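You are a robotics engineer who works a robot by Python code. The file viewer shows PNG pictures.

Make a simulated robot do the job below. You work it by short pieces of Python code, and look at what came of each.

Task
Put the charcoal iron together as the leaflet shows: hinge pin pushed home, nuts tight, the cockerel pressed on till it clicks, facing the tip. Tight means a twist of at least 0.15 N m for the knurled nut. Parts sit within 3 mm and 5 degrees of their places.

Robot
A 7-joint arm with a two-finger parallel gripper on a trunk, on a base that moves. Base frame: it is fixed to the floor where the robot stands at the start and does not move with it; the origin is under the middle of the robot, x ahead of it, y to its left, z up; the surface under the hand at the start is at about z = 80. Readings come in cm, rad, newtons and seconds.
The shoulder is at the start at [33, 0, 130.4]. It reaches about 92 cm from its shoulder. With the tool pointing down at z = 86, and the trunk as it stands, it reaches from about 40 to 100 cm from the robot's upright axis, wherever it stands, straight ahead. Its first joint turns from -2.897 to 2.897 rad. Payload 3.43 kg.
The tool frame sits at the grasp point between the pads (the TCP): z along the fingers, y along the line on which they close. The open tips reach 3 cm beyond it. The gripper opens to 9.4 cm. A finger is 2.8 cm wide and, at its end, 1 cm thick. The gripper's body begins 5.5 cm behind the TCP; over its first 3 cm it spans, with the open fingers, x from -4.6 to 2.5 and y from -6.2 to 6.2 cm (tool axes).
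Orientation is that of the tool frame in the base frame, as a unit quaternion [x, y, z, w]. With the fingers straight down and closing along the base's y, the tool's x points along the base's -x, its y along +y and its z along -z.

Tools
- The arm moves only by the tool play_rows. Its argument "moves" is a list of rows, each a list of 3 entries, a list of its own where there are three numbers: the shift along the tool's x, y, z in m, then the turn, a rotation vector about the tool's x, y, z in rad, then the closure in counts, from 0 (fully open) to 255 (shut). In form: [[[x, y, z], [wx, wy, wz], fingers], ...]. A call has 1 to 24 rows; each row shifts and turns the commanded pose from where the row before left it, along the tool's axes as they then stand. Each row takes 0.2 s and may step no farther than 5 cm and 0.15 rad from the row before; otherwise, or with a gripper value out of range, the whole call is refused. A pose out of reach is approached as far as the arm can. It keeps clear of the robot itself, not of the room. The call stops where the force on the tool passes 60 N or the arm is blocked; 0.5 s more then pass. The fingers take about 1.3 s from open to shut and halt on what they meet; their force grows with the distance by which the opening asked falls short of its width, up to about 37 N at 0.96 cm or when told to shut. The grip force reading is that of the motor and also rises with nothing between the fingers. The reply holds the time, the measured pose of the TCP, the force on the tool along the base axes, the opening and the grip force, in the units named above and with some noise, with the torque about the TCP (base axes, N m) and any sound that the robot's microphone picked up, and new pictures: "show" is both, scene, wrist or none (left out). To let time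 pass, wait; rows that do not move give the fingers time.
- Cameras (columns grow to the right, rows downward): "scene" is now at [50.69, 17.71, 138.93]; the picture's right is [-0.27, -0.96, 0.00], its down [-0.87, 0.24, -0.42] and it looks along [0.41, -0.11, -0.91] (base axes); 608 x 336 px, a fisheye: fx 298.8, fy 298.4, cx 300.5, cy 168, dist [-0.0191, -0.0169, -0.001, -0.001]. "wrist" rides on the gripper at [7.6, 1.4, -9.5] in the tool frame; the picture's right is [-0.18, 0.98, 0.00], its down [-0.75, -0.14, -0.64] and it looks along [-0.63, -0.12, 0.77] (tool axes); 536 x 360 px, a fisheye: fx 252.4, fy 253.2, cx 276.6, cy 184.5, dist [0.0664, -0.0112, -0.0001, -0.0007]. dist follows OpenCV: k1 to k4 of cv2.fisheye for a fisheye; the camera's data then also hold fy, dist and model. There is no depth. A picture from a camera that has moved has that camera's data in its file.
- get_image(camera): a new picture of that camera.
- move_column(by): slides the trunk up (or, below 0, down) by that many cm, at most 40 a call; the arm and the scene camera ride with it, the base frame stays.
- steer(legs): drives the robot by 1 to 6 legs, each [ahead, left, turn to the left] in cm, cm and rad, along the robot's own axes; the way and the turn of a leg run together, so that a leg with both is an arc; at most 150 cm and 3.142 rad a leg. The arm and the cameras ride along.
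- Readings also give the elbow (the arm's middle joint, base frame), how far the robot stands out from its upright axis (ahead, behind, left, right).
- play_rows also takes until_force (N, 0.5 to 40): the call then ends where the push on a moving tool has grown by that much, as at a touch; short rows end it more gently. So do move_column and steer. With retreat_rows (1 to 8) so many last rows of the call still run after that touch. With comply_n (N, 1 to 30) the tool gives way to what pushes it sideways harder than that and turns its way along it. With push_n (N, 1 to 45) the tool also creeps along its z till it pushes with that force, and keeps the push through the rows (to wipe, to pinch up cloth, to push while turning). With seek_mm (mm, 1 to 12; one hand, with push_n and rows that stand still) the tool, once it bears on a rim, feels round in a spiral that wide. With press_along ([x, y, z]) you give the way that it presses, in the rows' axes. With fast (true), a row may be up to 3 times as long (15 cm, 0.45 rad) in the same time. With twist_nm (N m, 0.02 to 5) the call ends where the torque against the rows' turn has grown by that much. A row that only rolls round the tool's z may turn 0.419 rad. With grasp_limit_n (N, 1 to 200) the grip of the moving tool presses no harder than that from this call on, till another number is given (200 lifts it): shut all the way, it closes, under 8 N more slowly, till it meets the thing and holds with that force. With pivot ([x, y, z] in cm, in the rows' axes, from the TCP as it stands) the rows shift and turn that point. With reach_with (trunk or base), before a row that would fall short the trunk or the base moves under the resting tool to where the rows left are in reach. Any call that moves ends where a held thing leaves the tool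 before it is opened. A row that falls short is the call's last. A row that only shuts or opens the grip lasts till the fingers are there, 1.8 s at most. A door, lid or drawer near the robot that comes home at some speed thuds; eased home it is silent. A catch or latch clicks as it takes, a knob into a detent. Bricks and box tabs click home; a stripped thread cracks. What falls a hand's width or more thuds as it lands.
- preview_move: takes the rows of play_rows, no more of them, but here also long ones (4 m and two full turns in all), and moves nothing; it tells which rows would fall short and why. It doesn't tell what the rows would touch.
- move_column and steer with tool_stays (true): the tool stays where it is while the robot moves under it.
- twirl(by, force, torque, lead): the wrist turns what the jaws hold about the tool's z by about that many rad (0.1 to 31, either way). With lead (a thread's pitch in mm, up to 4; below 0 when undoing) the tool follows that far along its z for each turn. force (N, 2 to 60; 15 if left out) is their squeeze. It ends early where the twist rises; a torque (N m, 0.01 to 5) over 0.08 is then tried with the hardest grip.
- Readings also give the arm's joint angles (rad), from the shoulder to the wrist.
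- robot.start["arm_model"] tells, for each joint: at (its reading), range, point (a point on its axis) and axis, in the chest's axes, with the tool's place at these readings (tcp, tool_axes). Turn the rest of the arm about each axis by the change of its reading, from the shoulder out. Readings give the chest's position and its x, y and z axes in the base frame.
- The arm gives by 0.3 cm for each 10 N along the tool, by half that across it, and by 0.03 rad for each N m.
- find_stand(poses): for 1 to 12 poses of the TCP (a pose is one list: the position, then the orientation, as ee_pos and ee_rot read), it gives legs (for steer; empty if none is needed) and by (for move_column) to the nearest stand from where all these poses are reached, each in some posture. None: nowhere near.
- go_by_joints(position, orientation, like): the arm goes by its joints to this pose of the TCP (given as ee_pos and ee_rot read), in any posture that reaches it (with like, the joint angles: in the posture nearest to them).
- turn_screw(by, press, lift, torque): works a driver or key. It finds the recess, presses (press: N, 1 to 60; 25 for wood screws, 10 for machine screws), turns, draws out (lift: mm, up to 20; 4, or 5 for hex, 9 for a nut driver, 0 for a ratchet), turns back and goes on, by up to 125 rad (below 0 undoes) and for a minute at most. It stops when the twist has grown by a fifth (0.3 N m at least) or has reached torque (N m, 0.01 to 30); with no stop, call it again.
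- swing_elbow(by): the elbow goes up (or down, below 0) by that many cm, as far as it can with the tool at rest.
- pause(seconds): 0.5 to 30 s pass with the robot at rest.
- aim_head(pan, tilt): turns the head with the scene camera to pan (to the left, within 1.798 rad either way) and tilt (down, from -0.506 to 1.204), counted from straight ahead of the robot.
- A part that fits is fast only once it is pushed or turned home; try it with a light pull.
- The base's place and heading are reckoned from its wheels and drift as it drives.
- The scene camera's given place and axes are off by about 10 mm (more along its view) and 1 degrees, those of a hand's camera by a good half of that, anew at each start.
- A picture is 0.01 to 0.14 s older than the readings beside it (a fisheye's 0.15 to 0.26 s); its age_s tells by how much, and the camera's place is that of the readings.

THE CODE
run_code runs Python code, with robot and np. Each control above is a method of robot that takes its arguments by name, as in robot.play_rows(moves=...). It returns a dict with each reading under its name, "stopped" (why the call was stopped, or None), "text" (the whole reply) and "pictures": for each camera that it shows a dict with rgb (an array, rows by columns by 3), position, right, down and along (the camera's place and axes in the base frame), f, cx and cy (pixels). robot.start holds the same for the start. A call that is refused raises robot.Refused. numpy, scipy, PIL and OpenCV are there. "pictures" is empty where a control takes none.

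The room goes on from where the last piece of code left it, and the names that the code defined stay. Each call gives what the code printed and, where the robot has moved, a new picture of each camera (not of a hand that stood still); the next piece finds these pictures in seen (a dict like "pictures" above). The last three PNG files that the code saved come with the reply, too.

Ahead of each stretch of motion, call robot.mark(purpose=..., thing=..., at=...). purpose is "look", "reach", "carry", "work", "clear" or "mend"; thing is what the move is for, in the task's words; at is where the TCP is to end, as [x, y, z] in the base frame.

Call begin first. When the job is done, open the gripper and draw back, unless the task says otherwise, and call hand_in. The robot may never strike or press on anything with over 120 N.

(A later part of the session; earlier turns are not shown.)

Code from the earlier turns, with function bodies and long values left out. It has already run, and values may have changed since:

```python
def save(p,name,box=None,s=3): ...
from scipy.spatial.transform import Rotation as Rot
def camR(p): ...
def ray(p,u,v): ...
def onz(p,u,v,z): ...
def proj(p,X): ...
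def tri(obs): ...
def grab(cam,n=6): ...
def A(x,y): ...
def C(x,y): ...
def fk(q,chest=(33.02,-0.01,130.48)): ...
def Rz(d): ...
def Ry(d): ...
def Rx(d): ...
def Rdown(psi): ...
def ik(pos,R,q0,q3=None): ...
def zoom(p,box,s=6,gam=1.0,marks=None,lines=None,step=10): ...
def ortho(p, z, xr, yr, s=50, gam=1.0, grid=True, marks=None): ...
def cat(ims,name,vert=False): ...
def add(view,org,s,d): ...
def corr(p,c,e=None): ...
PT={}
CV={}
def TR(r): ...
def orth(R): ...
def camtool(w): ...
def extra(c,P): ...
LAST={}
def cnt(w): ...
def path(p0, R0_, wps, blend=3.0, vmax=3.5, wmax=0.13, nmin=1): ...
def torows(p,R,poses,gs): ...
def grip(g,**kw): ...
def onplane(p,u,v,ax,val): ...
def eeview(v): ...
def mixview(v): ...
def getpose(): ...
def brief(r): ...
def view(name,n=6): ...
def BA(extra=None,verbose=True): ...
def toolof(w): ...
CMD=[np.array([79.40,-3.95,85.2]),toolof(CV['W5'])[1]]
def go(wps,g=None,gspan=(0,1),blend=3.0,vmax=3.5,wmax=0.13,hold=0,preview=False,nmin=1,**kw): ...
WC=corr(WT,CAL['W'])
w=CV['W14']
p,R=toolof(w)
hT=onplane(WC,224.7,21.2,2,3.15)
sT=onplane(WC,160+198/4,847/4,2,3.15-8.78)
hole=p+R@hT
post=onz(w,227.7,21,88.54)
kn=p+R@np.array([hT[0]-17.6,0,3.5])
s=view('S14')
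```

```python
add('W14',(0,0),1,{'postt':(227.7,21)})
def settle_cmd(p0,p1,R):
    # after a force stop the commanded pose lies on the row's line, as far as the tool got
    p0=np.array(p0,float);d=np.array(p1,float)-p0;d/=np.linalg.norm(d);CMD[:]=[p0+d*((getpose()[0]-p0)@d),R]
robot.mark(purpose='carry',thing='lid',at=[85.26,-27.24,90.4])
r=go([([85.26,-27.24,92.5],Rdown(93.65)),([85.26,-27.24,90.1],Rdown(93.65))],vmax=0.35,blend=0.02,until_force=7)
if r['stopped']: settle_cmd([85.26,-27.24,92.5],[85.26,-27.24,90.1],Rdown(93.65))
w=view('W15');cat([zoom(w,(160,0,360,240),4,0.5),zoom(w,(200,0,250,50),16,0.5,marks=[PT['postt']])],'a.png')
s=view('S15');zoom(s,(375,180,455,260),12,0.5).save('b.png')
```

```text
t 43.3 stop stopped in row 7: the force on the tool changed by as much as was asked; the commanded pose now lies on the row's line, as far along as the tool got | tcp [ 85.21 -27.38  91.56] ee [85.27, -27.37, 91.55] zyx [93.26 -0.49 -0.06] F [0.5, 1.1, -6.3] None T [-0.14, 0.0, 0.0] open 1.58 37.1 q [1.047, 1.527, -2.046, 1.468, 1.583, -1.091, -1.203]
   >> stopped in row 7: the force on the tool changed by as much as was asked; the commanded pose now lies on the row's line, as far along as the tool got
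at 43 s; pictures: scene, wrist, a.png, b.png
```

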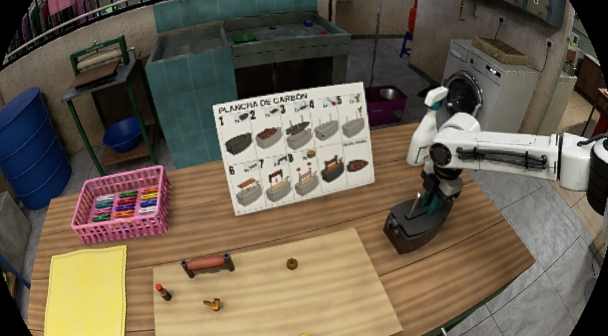

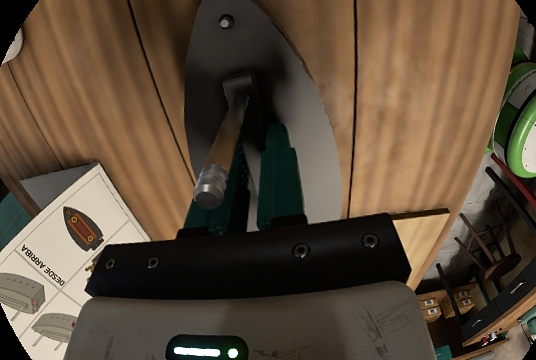

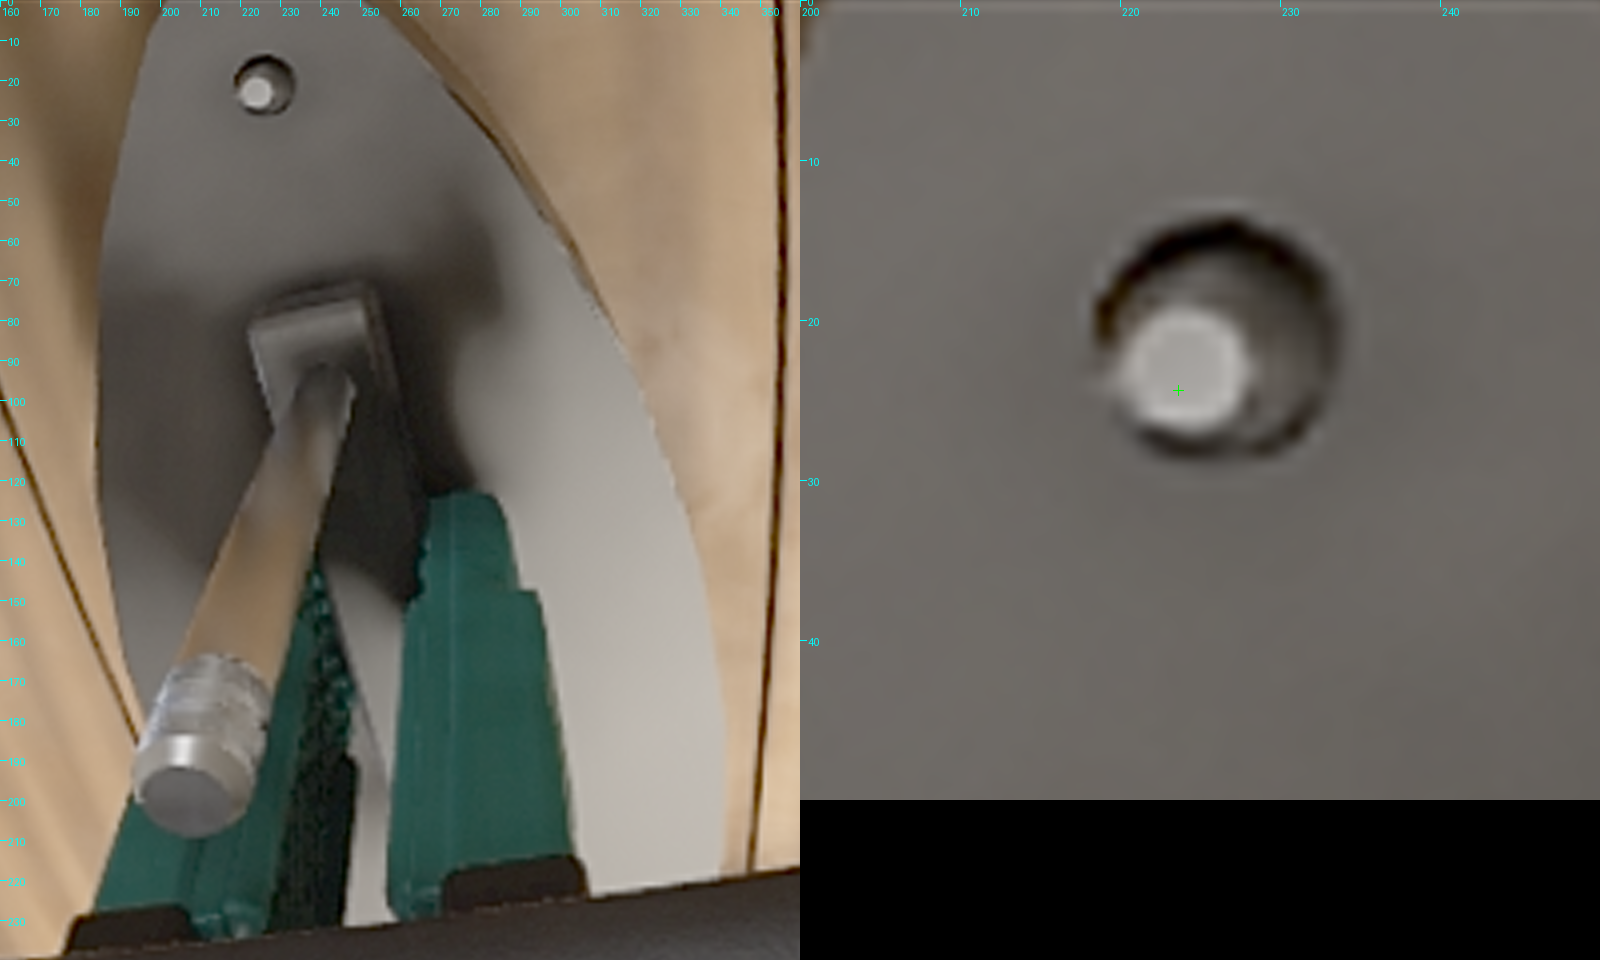

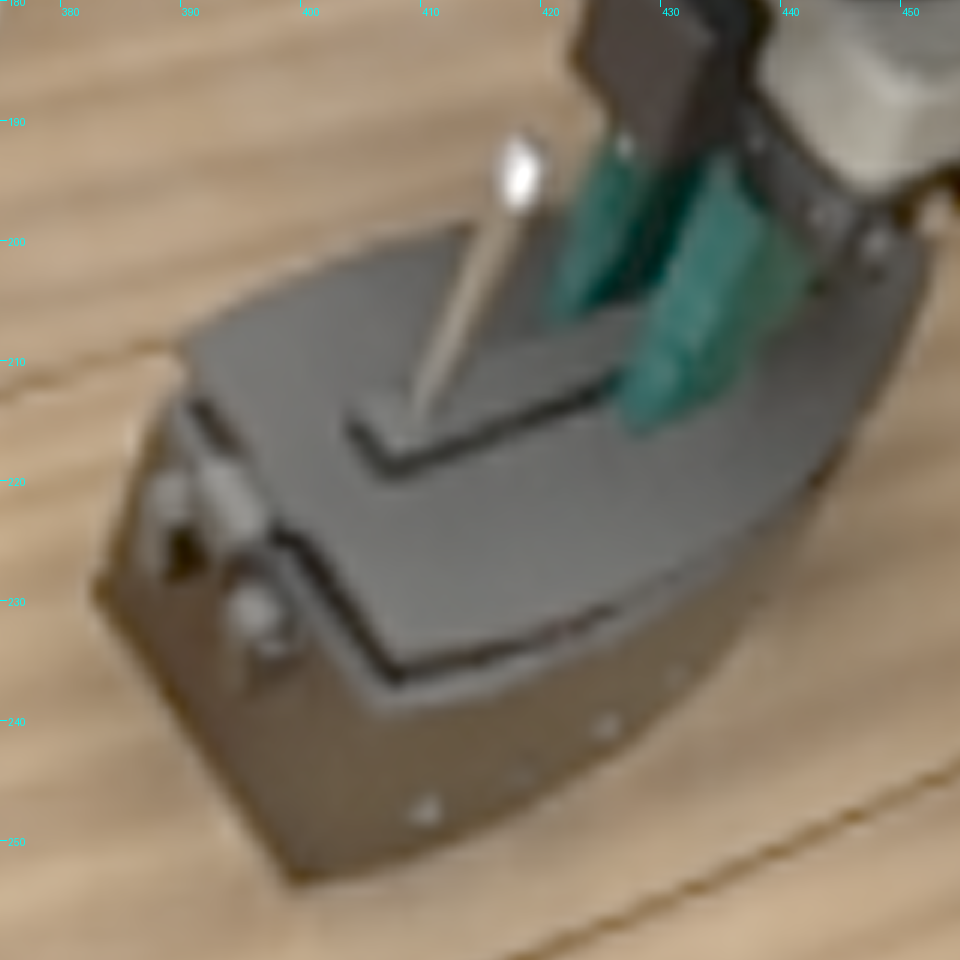

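```python
s=CV['S15']
X0=np.array([84.57,-17.0,87.6]);J=np.array([proj(s,X0+d)-proj(s,X0) for d in np.eye(3)]).T;print(J)
for dy in(-.15,0): print(np.linalg.solve(J[:,[0,2]],np.array([1.45,-4.85])-J[:,1]*dy))
p,R=toolof(CV['W15'])
sT=onplane(WC,160+190/4,800/4,2,3.15-8.7);hT=onplane(WC,226,21.2,2,3.4);print(sT,hT,p+R@hT,onz(CV['W15'],224,23,88.54))
Rl=Rot.from_euler('y',-2,degrees=True).as_matrix()
def lidp(a,b,c): return p+R@(hT+Rl@np.array([a,b,c]))
mk=[lidp(-16.66,4.24,0),lidp(-16.66,-4.24,0),lidp(-13.8,0,-8.7),lidp(-17.6,0,-.4),PT['b_topN'],PT['b_topF'],PT['b_botN'],PT['b_botF']]
print(np.round(mk,2))
zoom(s,(378,188,428,258),18,0.5,marks=mk).save('a.png')
cat([ortho(CV['W10'],87.6,(81,89),(-19,-15),100,0.6),ortho(CV['W2'],87.6,(81,89),(-19,-15),100,0.5),ortho(CV['W3'],87.0,(81,89),(-19,-15),100,0.5),ortho(CV['W0'],82.3,(74.3,82.3),(20,24),100,0.6)],'b.png')
```

```text
[[-1.93944513 -3.54374092  0.97328982]
 [-3.12150992  1.18539824 -2.53224506]]
[0.27948214 1.50055935]
[0.13192386 1.75267332]
[ 3.8595846   0.03336765 -5.55      ] [ 7.31986823 -0.01729933  3.4       ] [ 85.6477291  -34.65298358  88.09533573] [ 85.67737477 -34.60837505  88.54      ]
[[ 80.47 -18.28  88.81]
 [ 88.93 -17.79  88.82]
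 [ 84.87 -21.27  97.39]
 [ 84.65 -17.12  89.26]
 [ 80.39 -18.14  86.85]
 [ 88.87 -17.67  86.93]
 [ 80.4  -18.23  79.99]
 [ 88.99 -17.65  80.09]]
at 43 s; pictures: a.png, b.png
```

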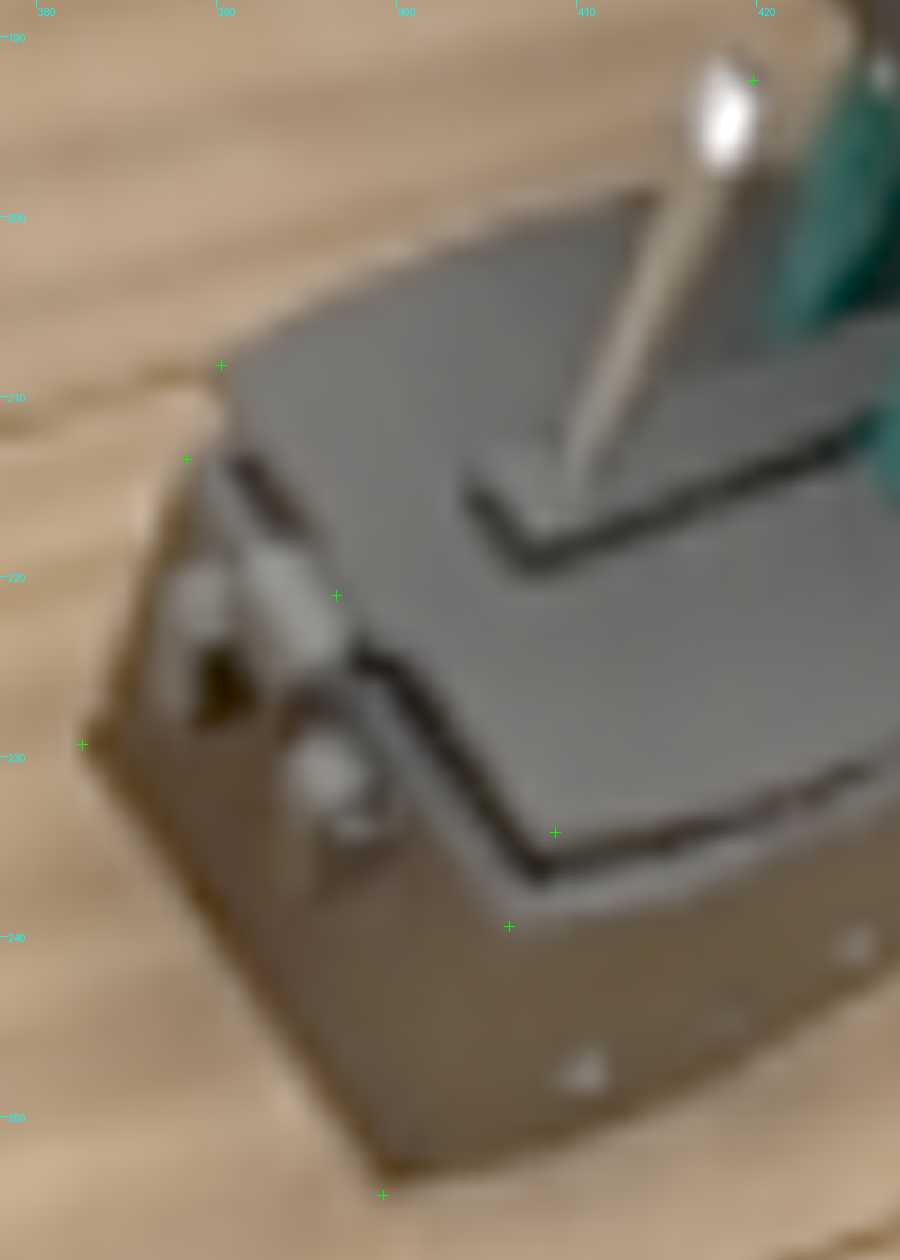

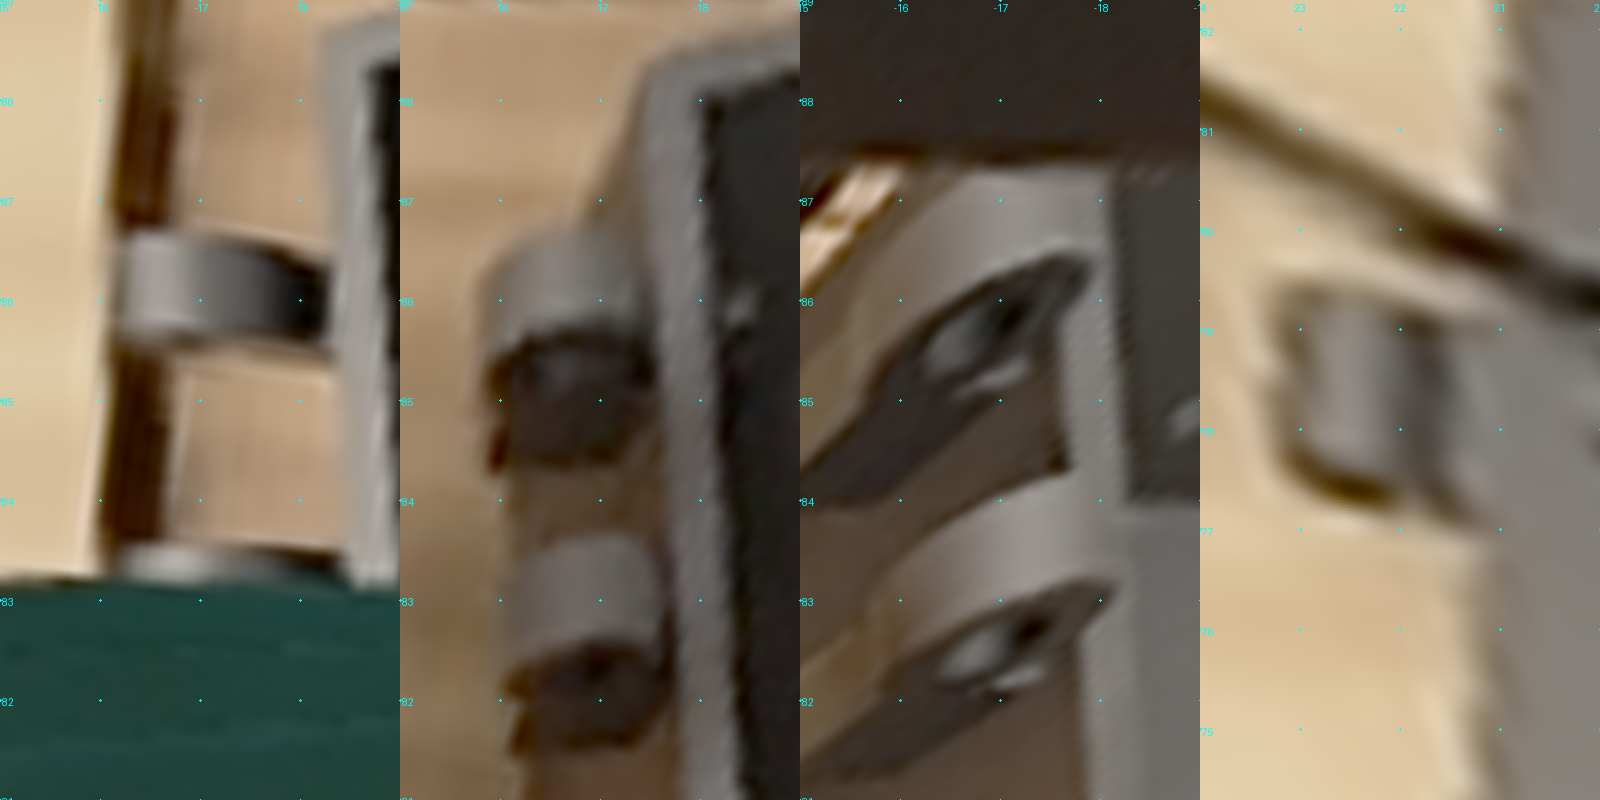

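```python
print(CMD[0])
Rf=Rx(-1.9)@Rdown(94.05)
r=go([([85.18,-27.2,91.62],Rdown(94.05)),([85.18,-27.07,90.15],Rf)],vmax=0.25,blend=0.02,until_force=7)
w=view('W16');cat([zoom(w,(160,0,360,240),4,0.5),zoom(w,(200,0,250,50),16,0.5,marks=[PT['postt']])],'a.png')
s=view('S16');zoom(s,(375,180,455,260),12,0.5).save('b.png')
```

```text
[ 85.26       -27.24        91.55738808]
t 45.7 stop stopped in row 9: the force on the tool changed by as much as was asked; the commanded pose now lies on the row's line, as far along as the tool got | tcp [ 85.21 -27.25  90.51] ee [85.19, -27.22, 90.47] zyx [93.67  1.87  0.08] F [-0.2, -0.3, -6.9] None T [-0.06, -0.03, -0.02] open 1.58 36.7 q [1.035, 1.517, -2.07, 1.475, 1.527, -1.082, -1.164]
   >> stopped in row 9: the force on the tool changed by as much as was asked; the commanded pose now lies on the row's line, as far along as the tool got
at 46 s; pictures: scene, wrist, a.png, b.png
```

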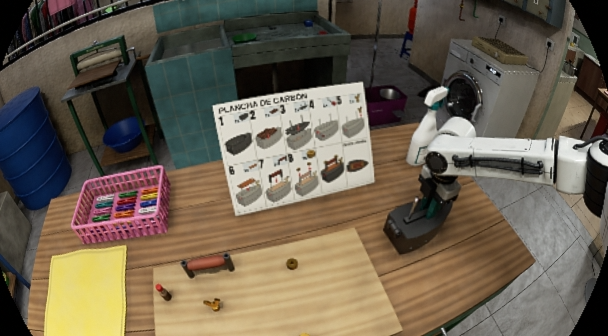

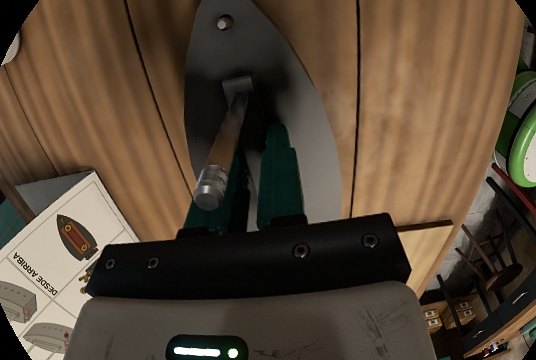

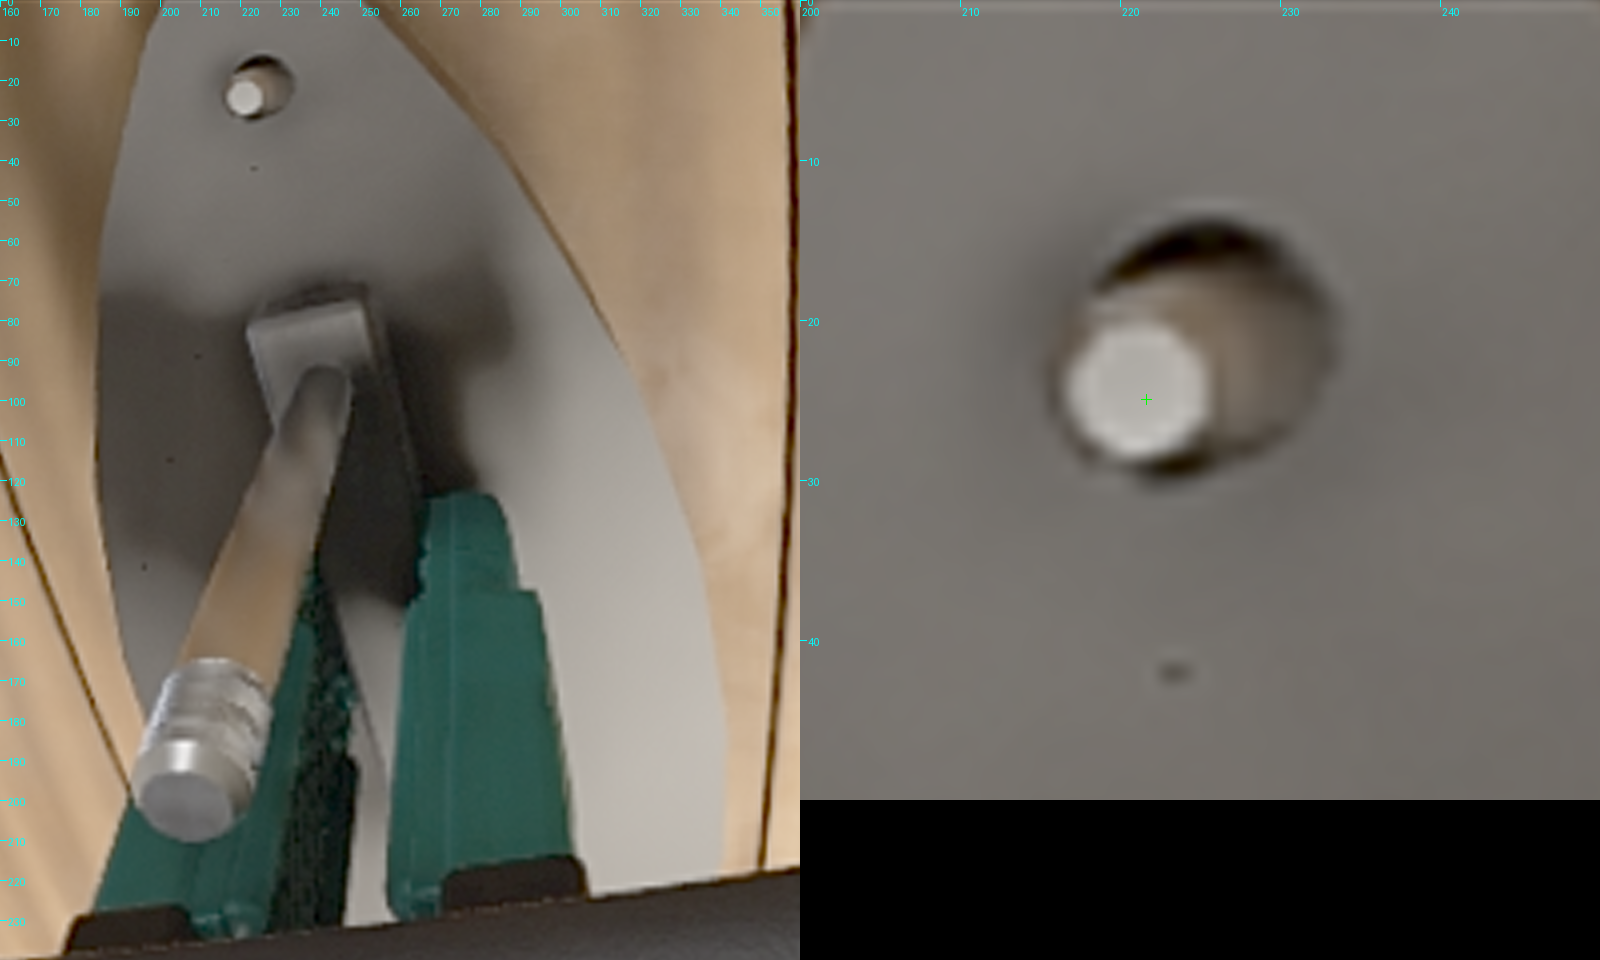

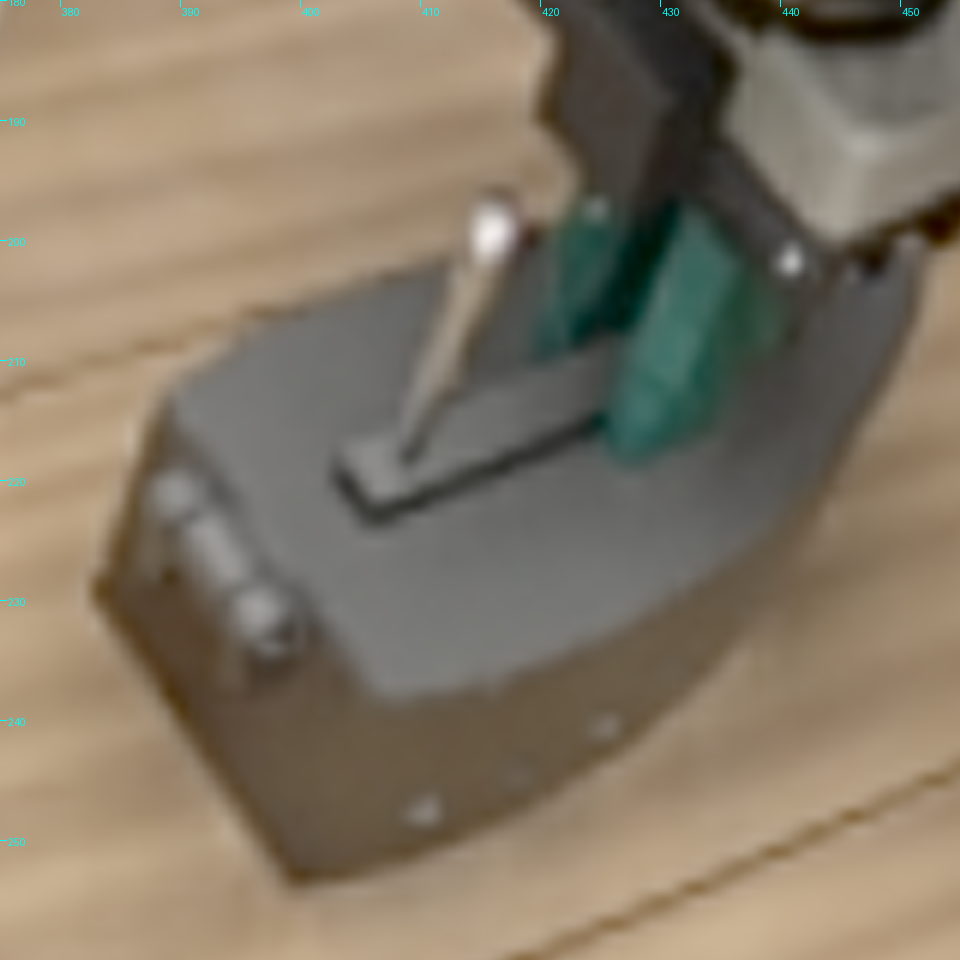

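```python
add('W15',(0,0),1,{'postt':(224,23)});add('W16',(0,0),1,{'postt':(221,24.3)})
b=onz(CV['S0'],171.2,172.8,80.95);print(b)
for z in (85,86,87,88): print(onz(CV['S0'],162.1,162.1,z))
def Rtilt(head,tilt,roll=0): return Rz(head)@Ry(-tilt)@Rdown(roll)
q=np.array(LAST['r']['joint angles'])
for nm,pos,R in [('pre',[77,33,92],Rtilt(45,45)),('pick',[81,36,89],Rtilt(45,45)),('mid',[77,10,97],Rtilt(25,45,90)),('preins',[74,-17.5,89.5],Rtilt(3.5,45,180)),('ins',[78,-17.5,88],Rtilt(3.5,45,180))]:
    q,e=ik(np.array(pos,float),R,q);print(nm,q.round(2),round(e,2),fk(q)[2][3].round(0),fk(q)[2][5].round(0))
cat([zoom(CV['S16'],(150,275,180,305),24,0.7),zoom(CV['S0'],(152,152,182,182),24,0.7)],'a.png')
```

```text
[84.60218426 38.99747767 80.95      ]
[85.57957296 39.55113125 85.        ]
[84.94321827 39.1389362  86.        ]
[84.30686358 38.72674114 87.        ]
[83.67050888 38.31454609 88.        ]
pre [ 0.51  0.48 -1.61  1.93  0.15 -1.17  0.5 ] 0.0 [50. -5. 98.] [ 67.  23. 106.]
pick [ 0.33  0.57 -1.51  1.71  0.18 -1.03  0.56] 0.0 [53. -3. 99.] [ 71.  26. 103.]
mid [ 0.95  1.38 -2.3   2.3   0.04 -1.   -0.04] 0.0 [ 56. -28. 121.] [ 64.   4. 111.]
preins [ 1.42  1.51 -2.57  2.03 -0.38 -0.6  -1.21] 0.0 [ 41. -36. 125.] [ 60. -18. 104.]
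ins [ 1.33  1.47 -2.53  1.91 -0.33 -0.56 -1.21] 0.0 [ 44. -35. 124.] [ 64. -18. 102.]
at 46 s; pictures: a.png
```

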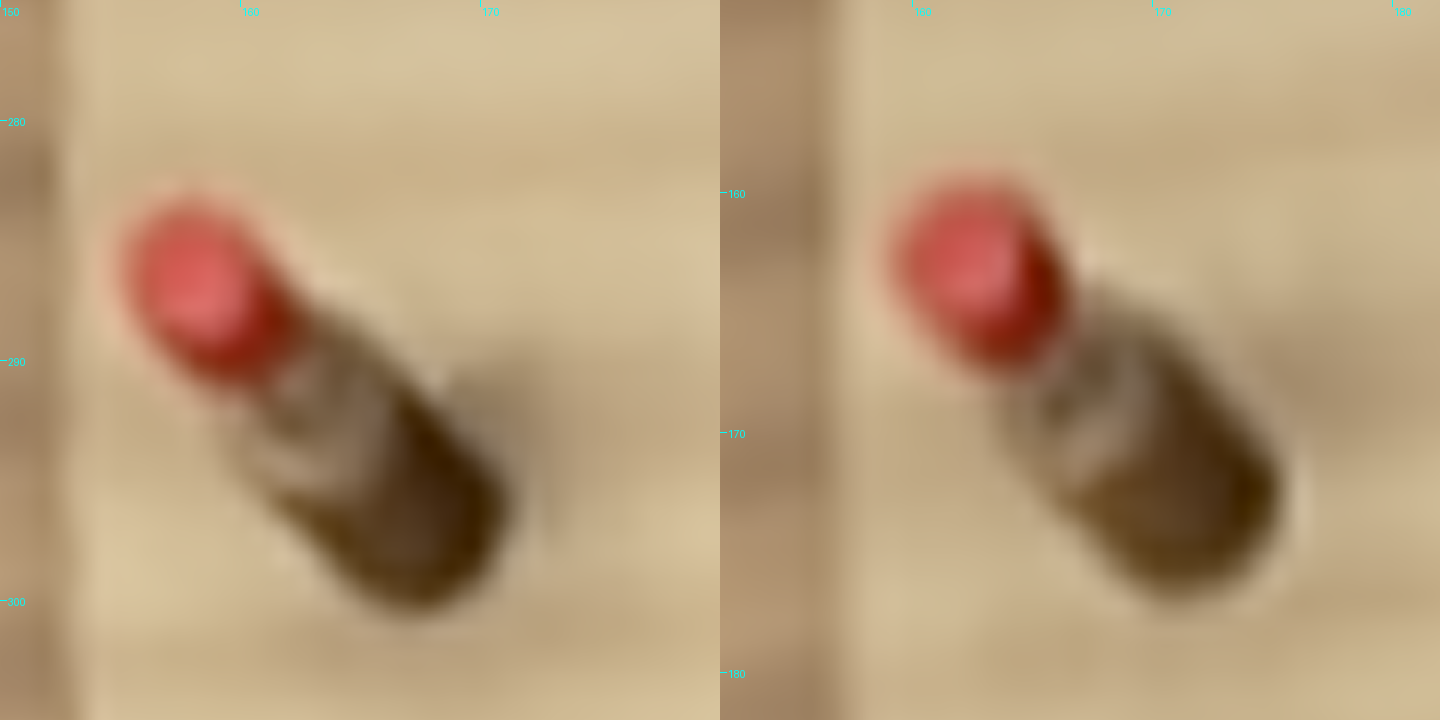

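```python
print(getpose())
f=(91.62-90.48)/(91.62-90.15);CMD[:]=[np.array([85.18,-27.2+0.13*f,90.48]),Rx(-1.75)@Rdown(94.0)]
robot.mark(purpose='clear',thing='lid',at=[85.0,-26.8,101])
r=go([([85.18,-27.06,90.33],CMD[1])],nmin=1)
r=grip(cnt(3.6))
r=go([([85.1,-27.0,98],Rdown(93.5)),([83.5,-24.5,102],Rdown(92))],hold=1)
w=view('W17');zoom(w,(170,0,350,200),7,0.55).save('a.png')
s=view('S17');zoom(s,(375,170,465,260),11,0.5).save('b.png')
Rp=Rtilt(35,45);headT=np.array([0.97,0,2.57]);pinH=np.array([84.6,38.95,85.9])
pg=pinH-Rp@headT;pre=pg-4*Rp[:,2]
go([([78,10,101],Rtilt(62,18)),(pre+[-1,-1,2],Rp),(pre,Rp)],preview=True)
```

```text
(array([ 85.21116305, -27.2514089 ,  90.50844735]), array([[ 0.06404708, -0.99794663,  0.00070121],
       [-0.99741464, -0.06403585, -0.03261043],
       [ 0.03258837,  0.0013892 , -0.99946789]]))
t 46.3 stop None | tcp [ 85.16 -27.21  90.48] ee [85.2, -27.23, 90.45] zyx [93.71  1.71  0.07] F [-0.9, 0.2, -2.2] None T [0.1, 0.07, -0.02] open 1.58 37.2 q [1.037, 1.513, -2.068, 1.471, 1.529, -1.082, -1.169]
   rows 1 meas-cmd [-0.02 -0.15  0.15]
t 47.9 stop None | tcp [ 85.27 -27.26  90.51] ee [85.31, -27.28, 90.5] zyx [93.71  1.72  0.01] F [0.6, -0.3, 0.6] [-0.72, -0.01, -0.9] T [-0.02, -0.01, 0.0] open 3.55 0.1 q [1.035, 1.513, -2.068, 1.47, 1.527, -1.084, -1.168]
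t 49.6 stop None | tcp [ 83.45 -24.56 101.84] ee [83.41, -24.56, 101.86] zyx [91.7   0.23  0.03] F [-0.3, -0.3, 0.1] None T [0.0, -0.04, -0.01] open 3.54 0.0 q [1.129, 1.714, -1.943, 1.726, 1.66, -1.187, -1.047]
   rows 7 meas-cmd [-0.05 -0.06 -0.16]
21
every row is in reach
at 50 s; pictures: scene, wrist, a.png, b.png
```

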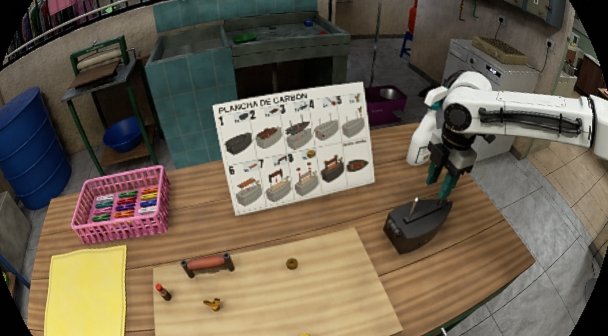

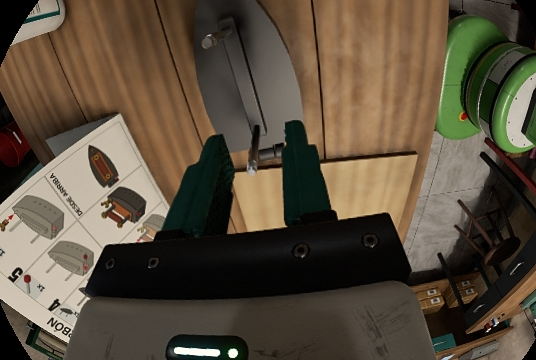

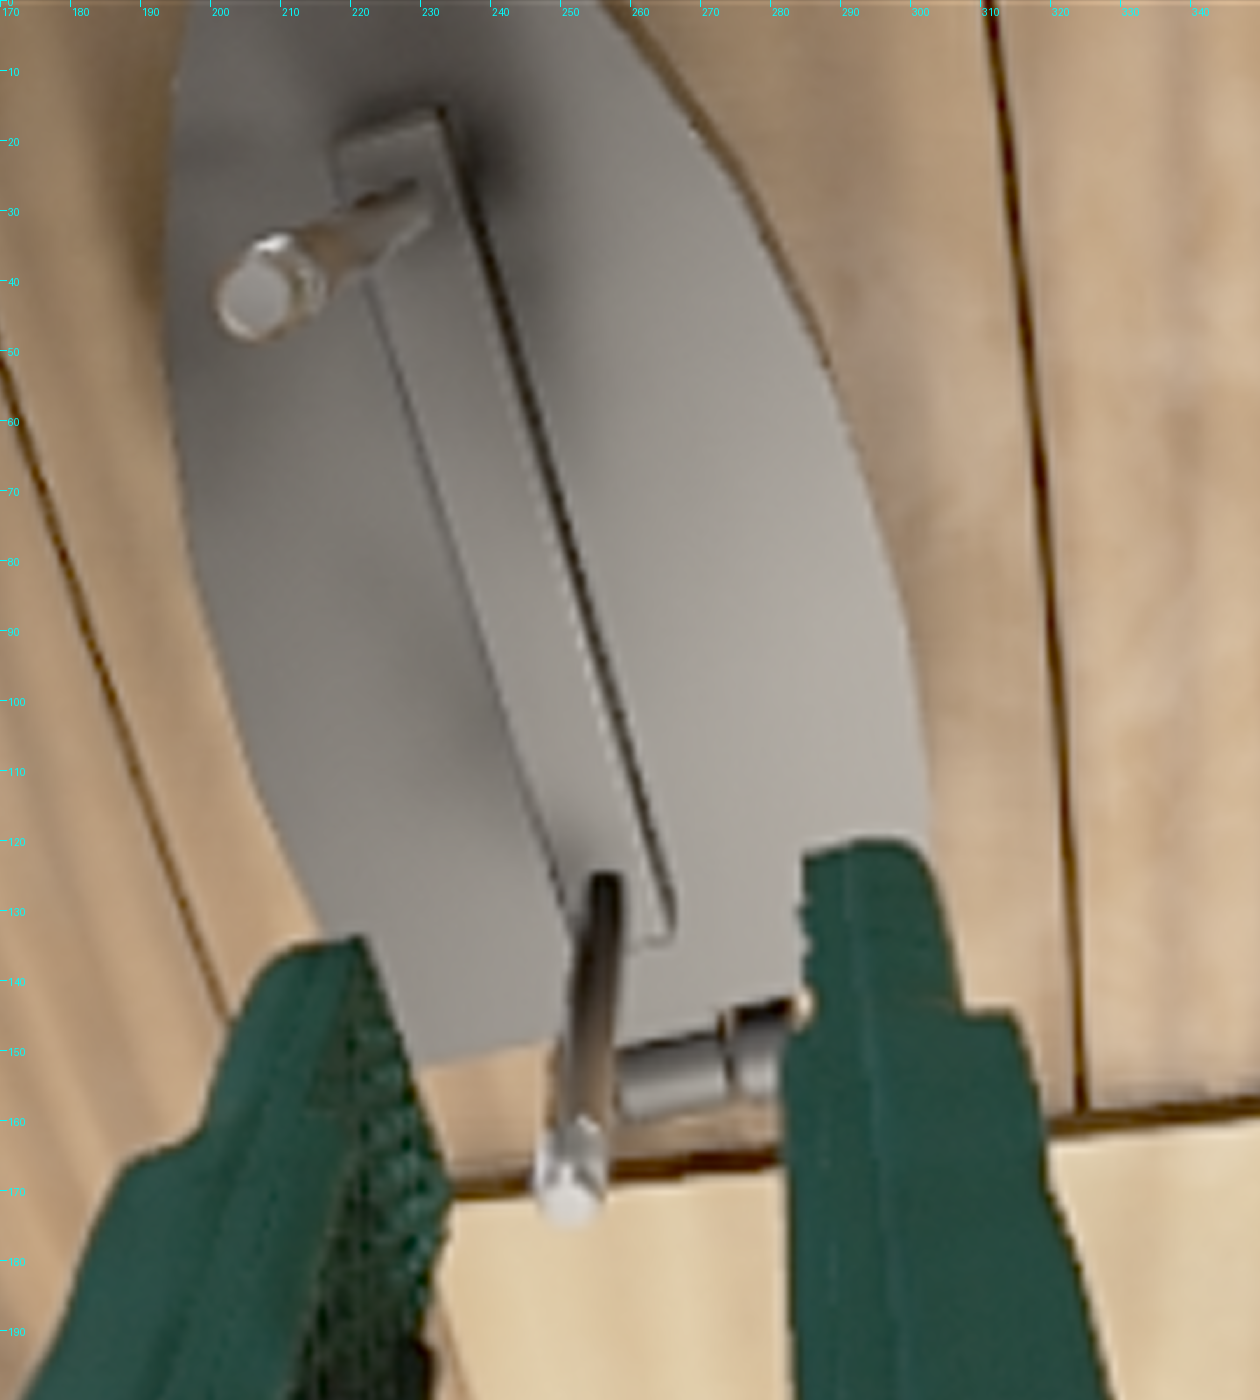

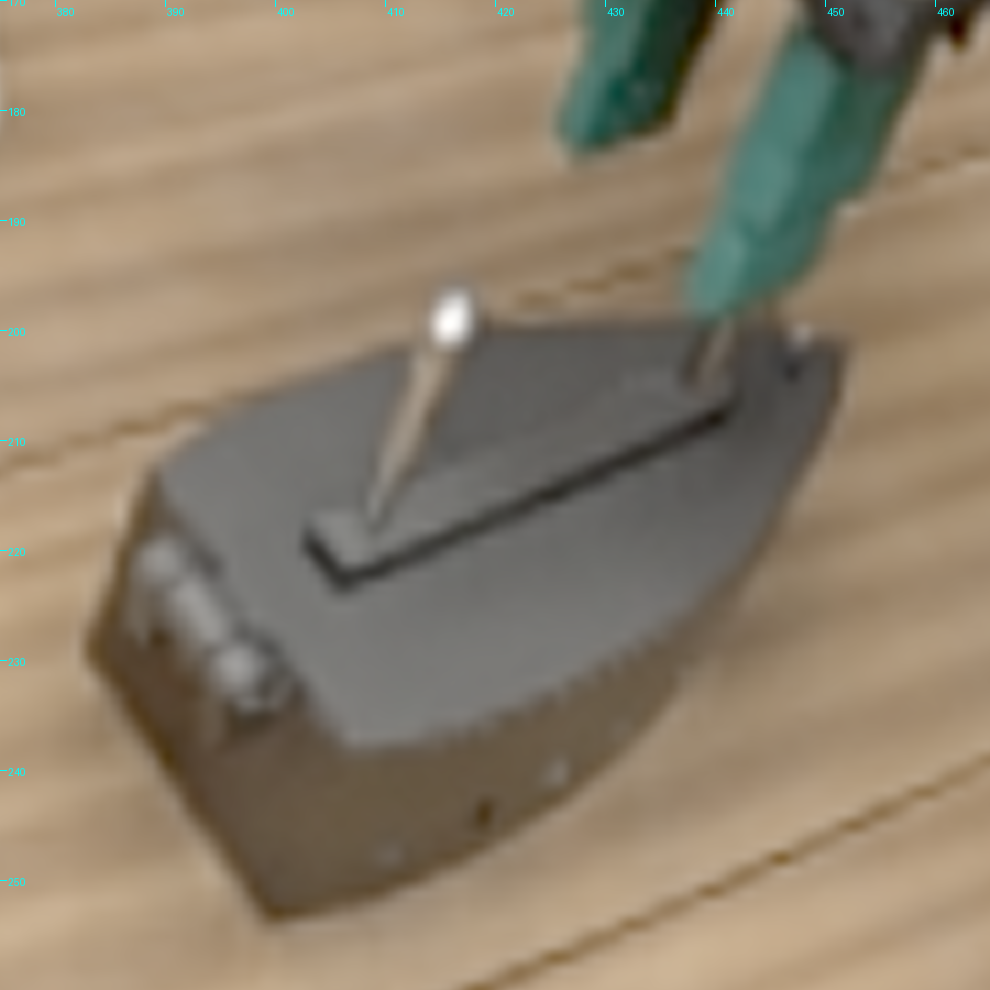

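```python
add('W17',(170,0),7,{'SF':(258,295),'SR':(569,1203)})
robot.mark(purpose='reach',thing='hinge pin',at=[float(a) for a in pg])
r=go([([78,10,101],Rtilt(62,18)),(pre+[-1,-1,2],Rp),(pre,Rp)],g=cnt(3.6),hold=2)
print(r['elbow'])
w=view('W18');zoom(w,(160,0,360,220),6,0.7,marks=[[84.6,38.95,86.5],[84.6,38.95,81],PT['hL']]).save('a.png')
```

```text
t 54.5 stop None | tcp [81.84 36.47 91.  ] ee [81.8, 36.46, 90.93] zyx [ 34.69 -44.78  -0.09] F [1.1, 0.2, 0.5] [0.37, 0.23, -0.01] T [0.0, 0.0, -0.01] open 3.54 0.0 q [0.281, 0.939, -1.843, 1.723, 0.175, -1.066, 1.208]
   rows 23 meas-cmd [ 0.48 -0.21 -0.23]
[62.1, -4.5, 107.93]
at 55 s; pictures: scene, wrist, a.png
```

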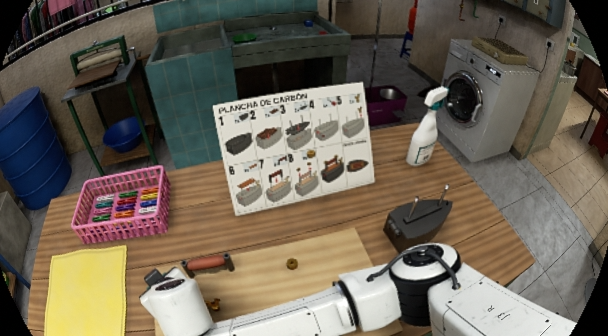

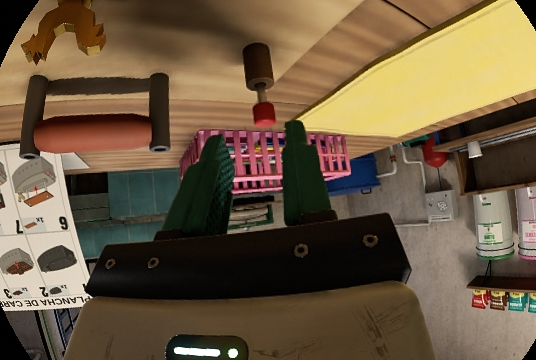

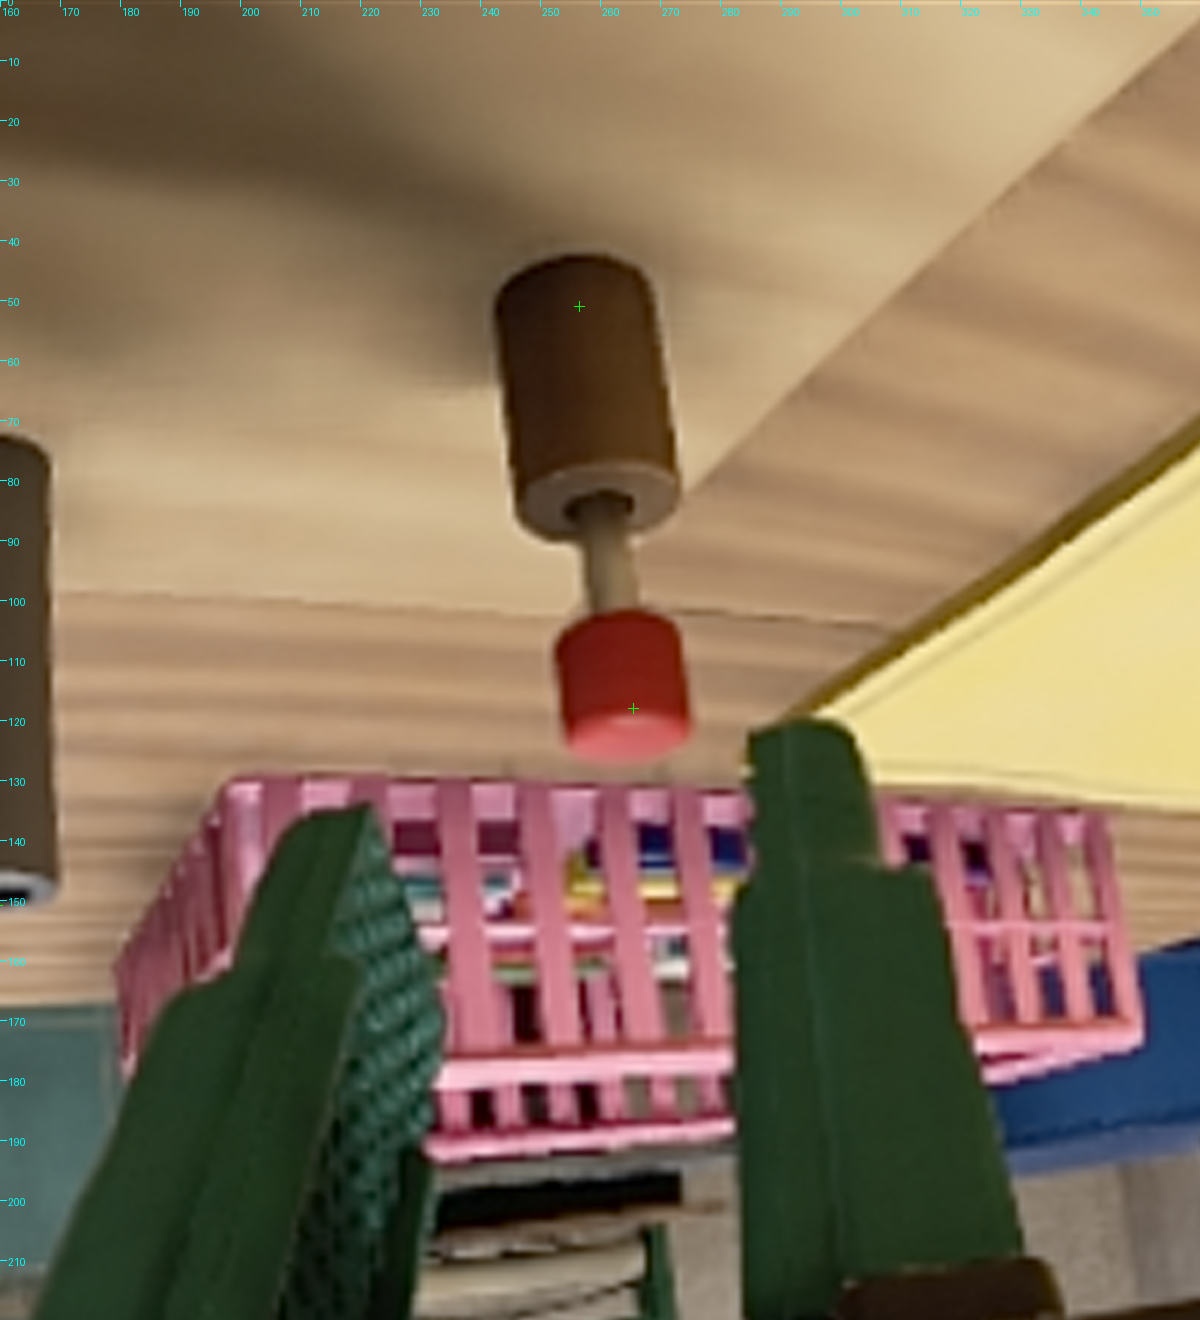

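```python
add('W18',(160,0),6,{'pintop':(628,735),'holdtop':(599,504),'holdbot':(575,300)})
add('S0',(152-30,152),24,{'pintop':(962,252),'holdtop':(1080,382),'holdbot':(1182,497)})
add('S16',(150,275),24,{'pintop':(189,262),'holdtop':(314,406),'holdbot':(414,519)})
zoom(CV['W18'],(0,0,180,170),8,0.6,marks=[PT['hL'],PT['hR']]).save('a.png')
cat([zoom(CV['S16'],(175,245,240,320),12,0.7,marks=[PT['hL'],PT['hR']]),zoom(CV['S0'],(200,160,230,190),24,0.7)],'b.png')
```

```text
at 55 s; pictures: a.png, b.png
```

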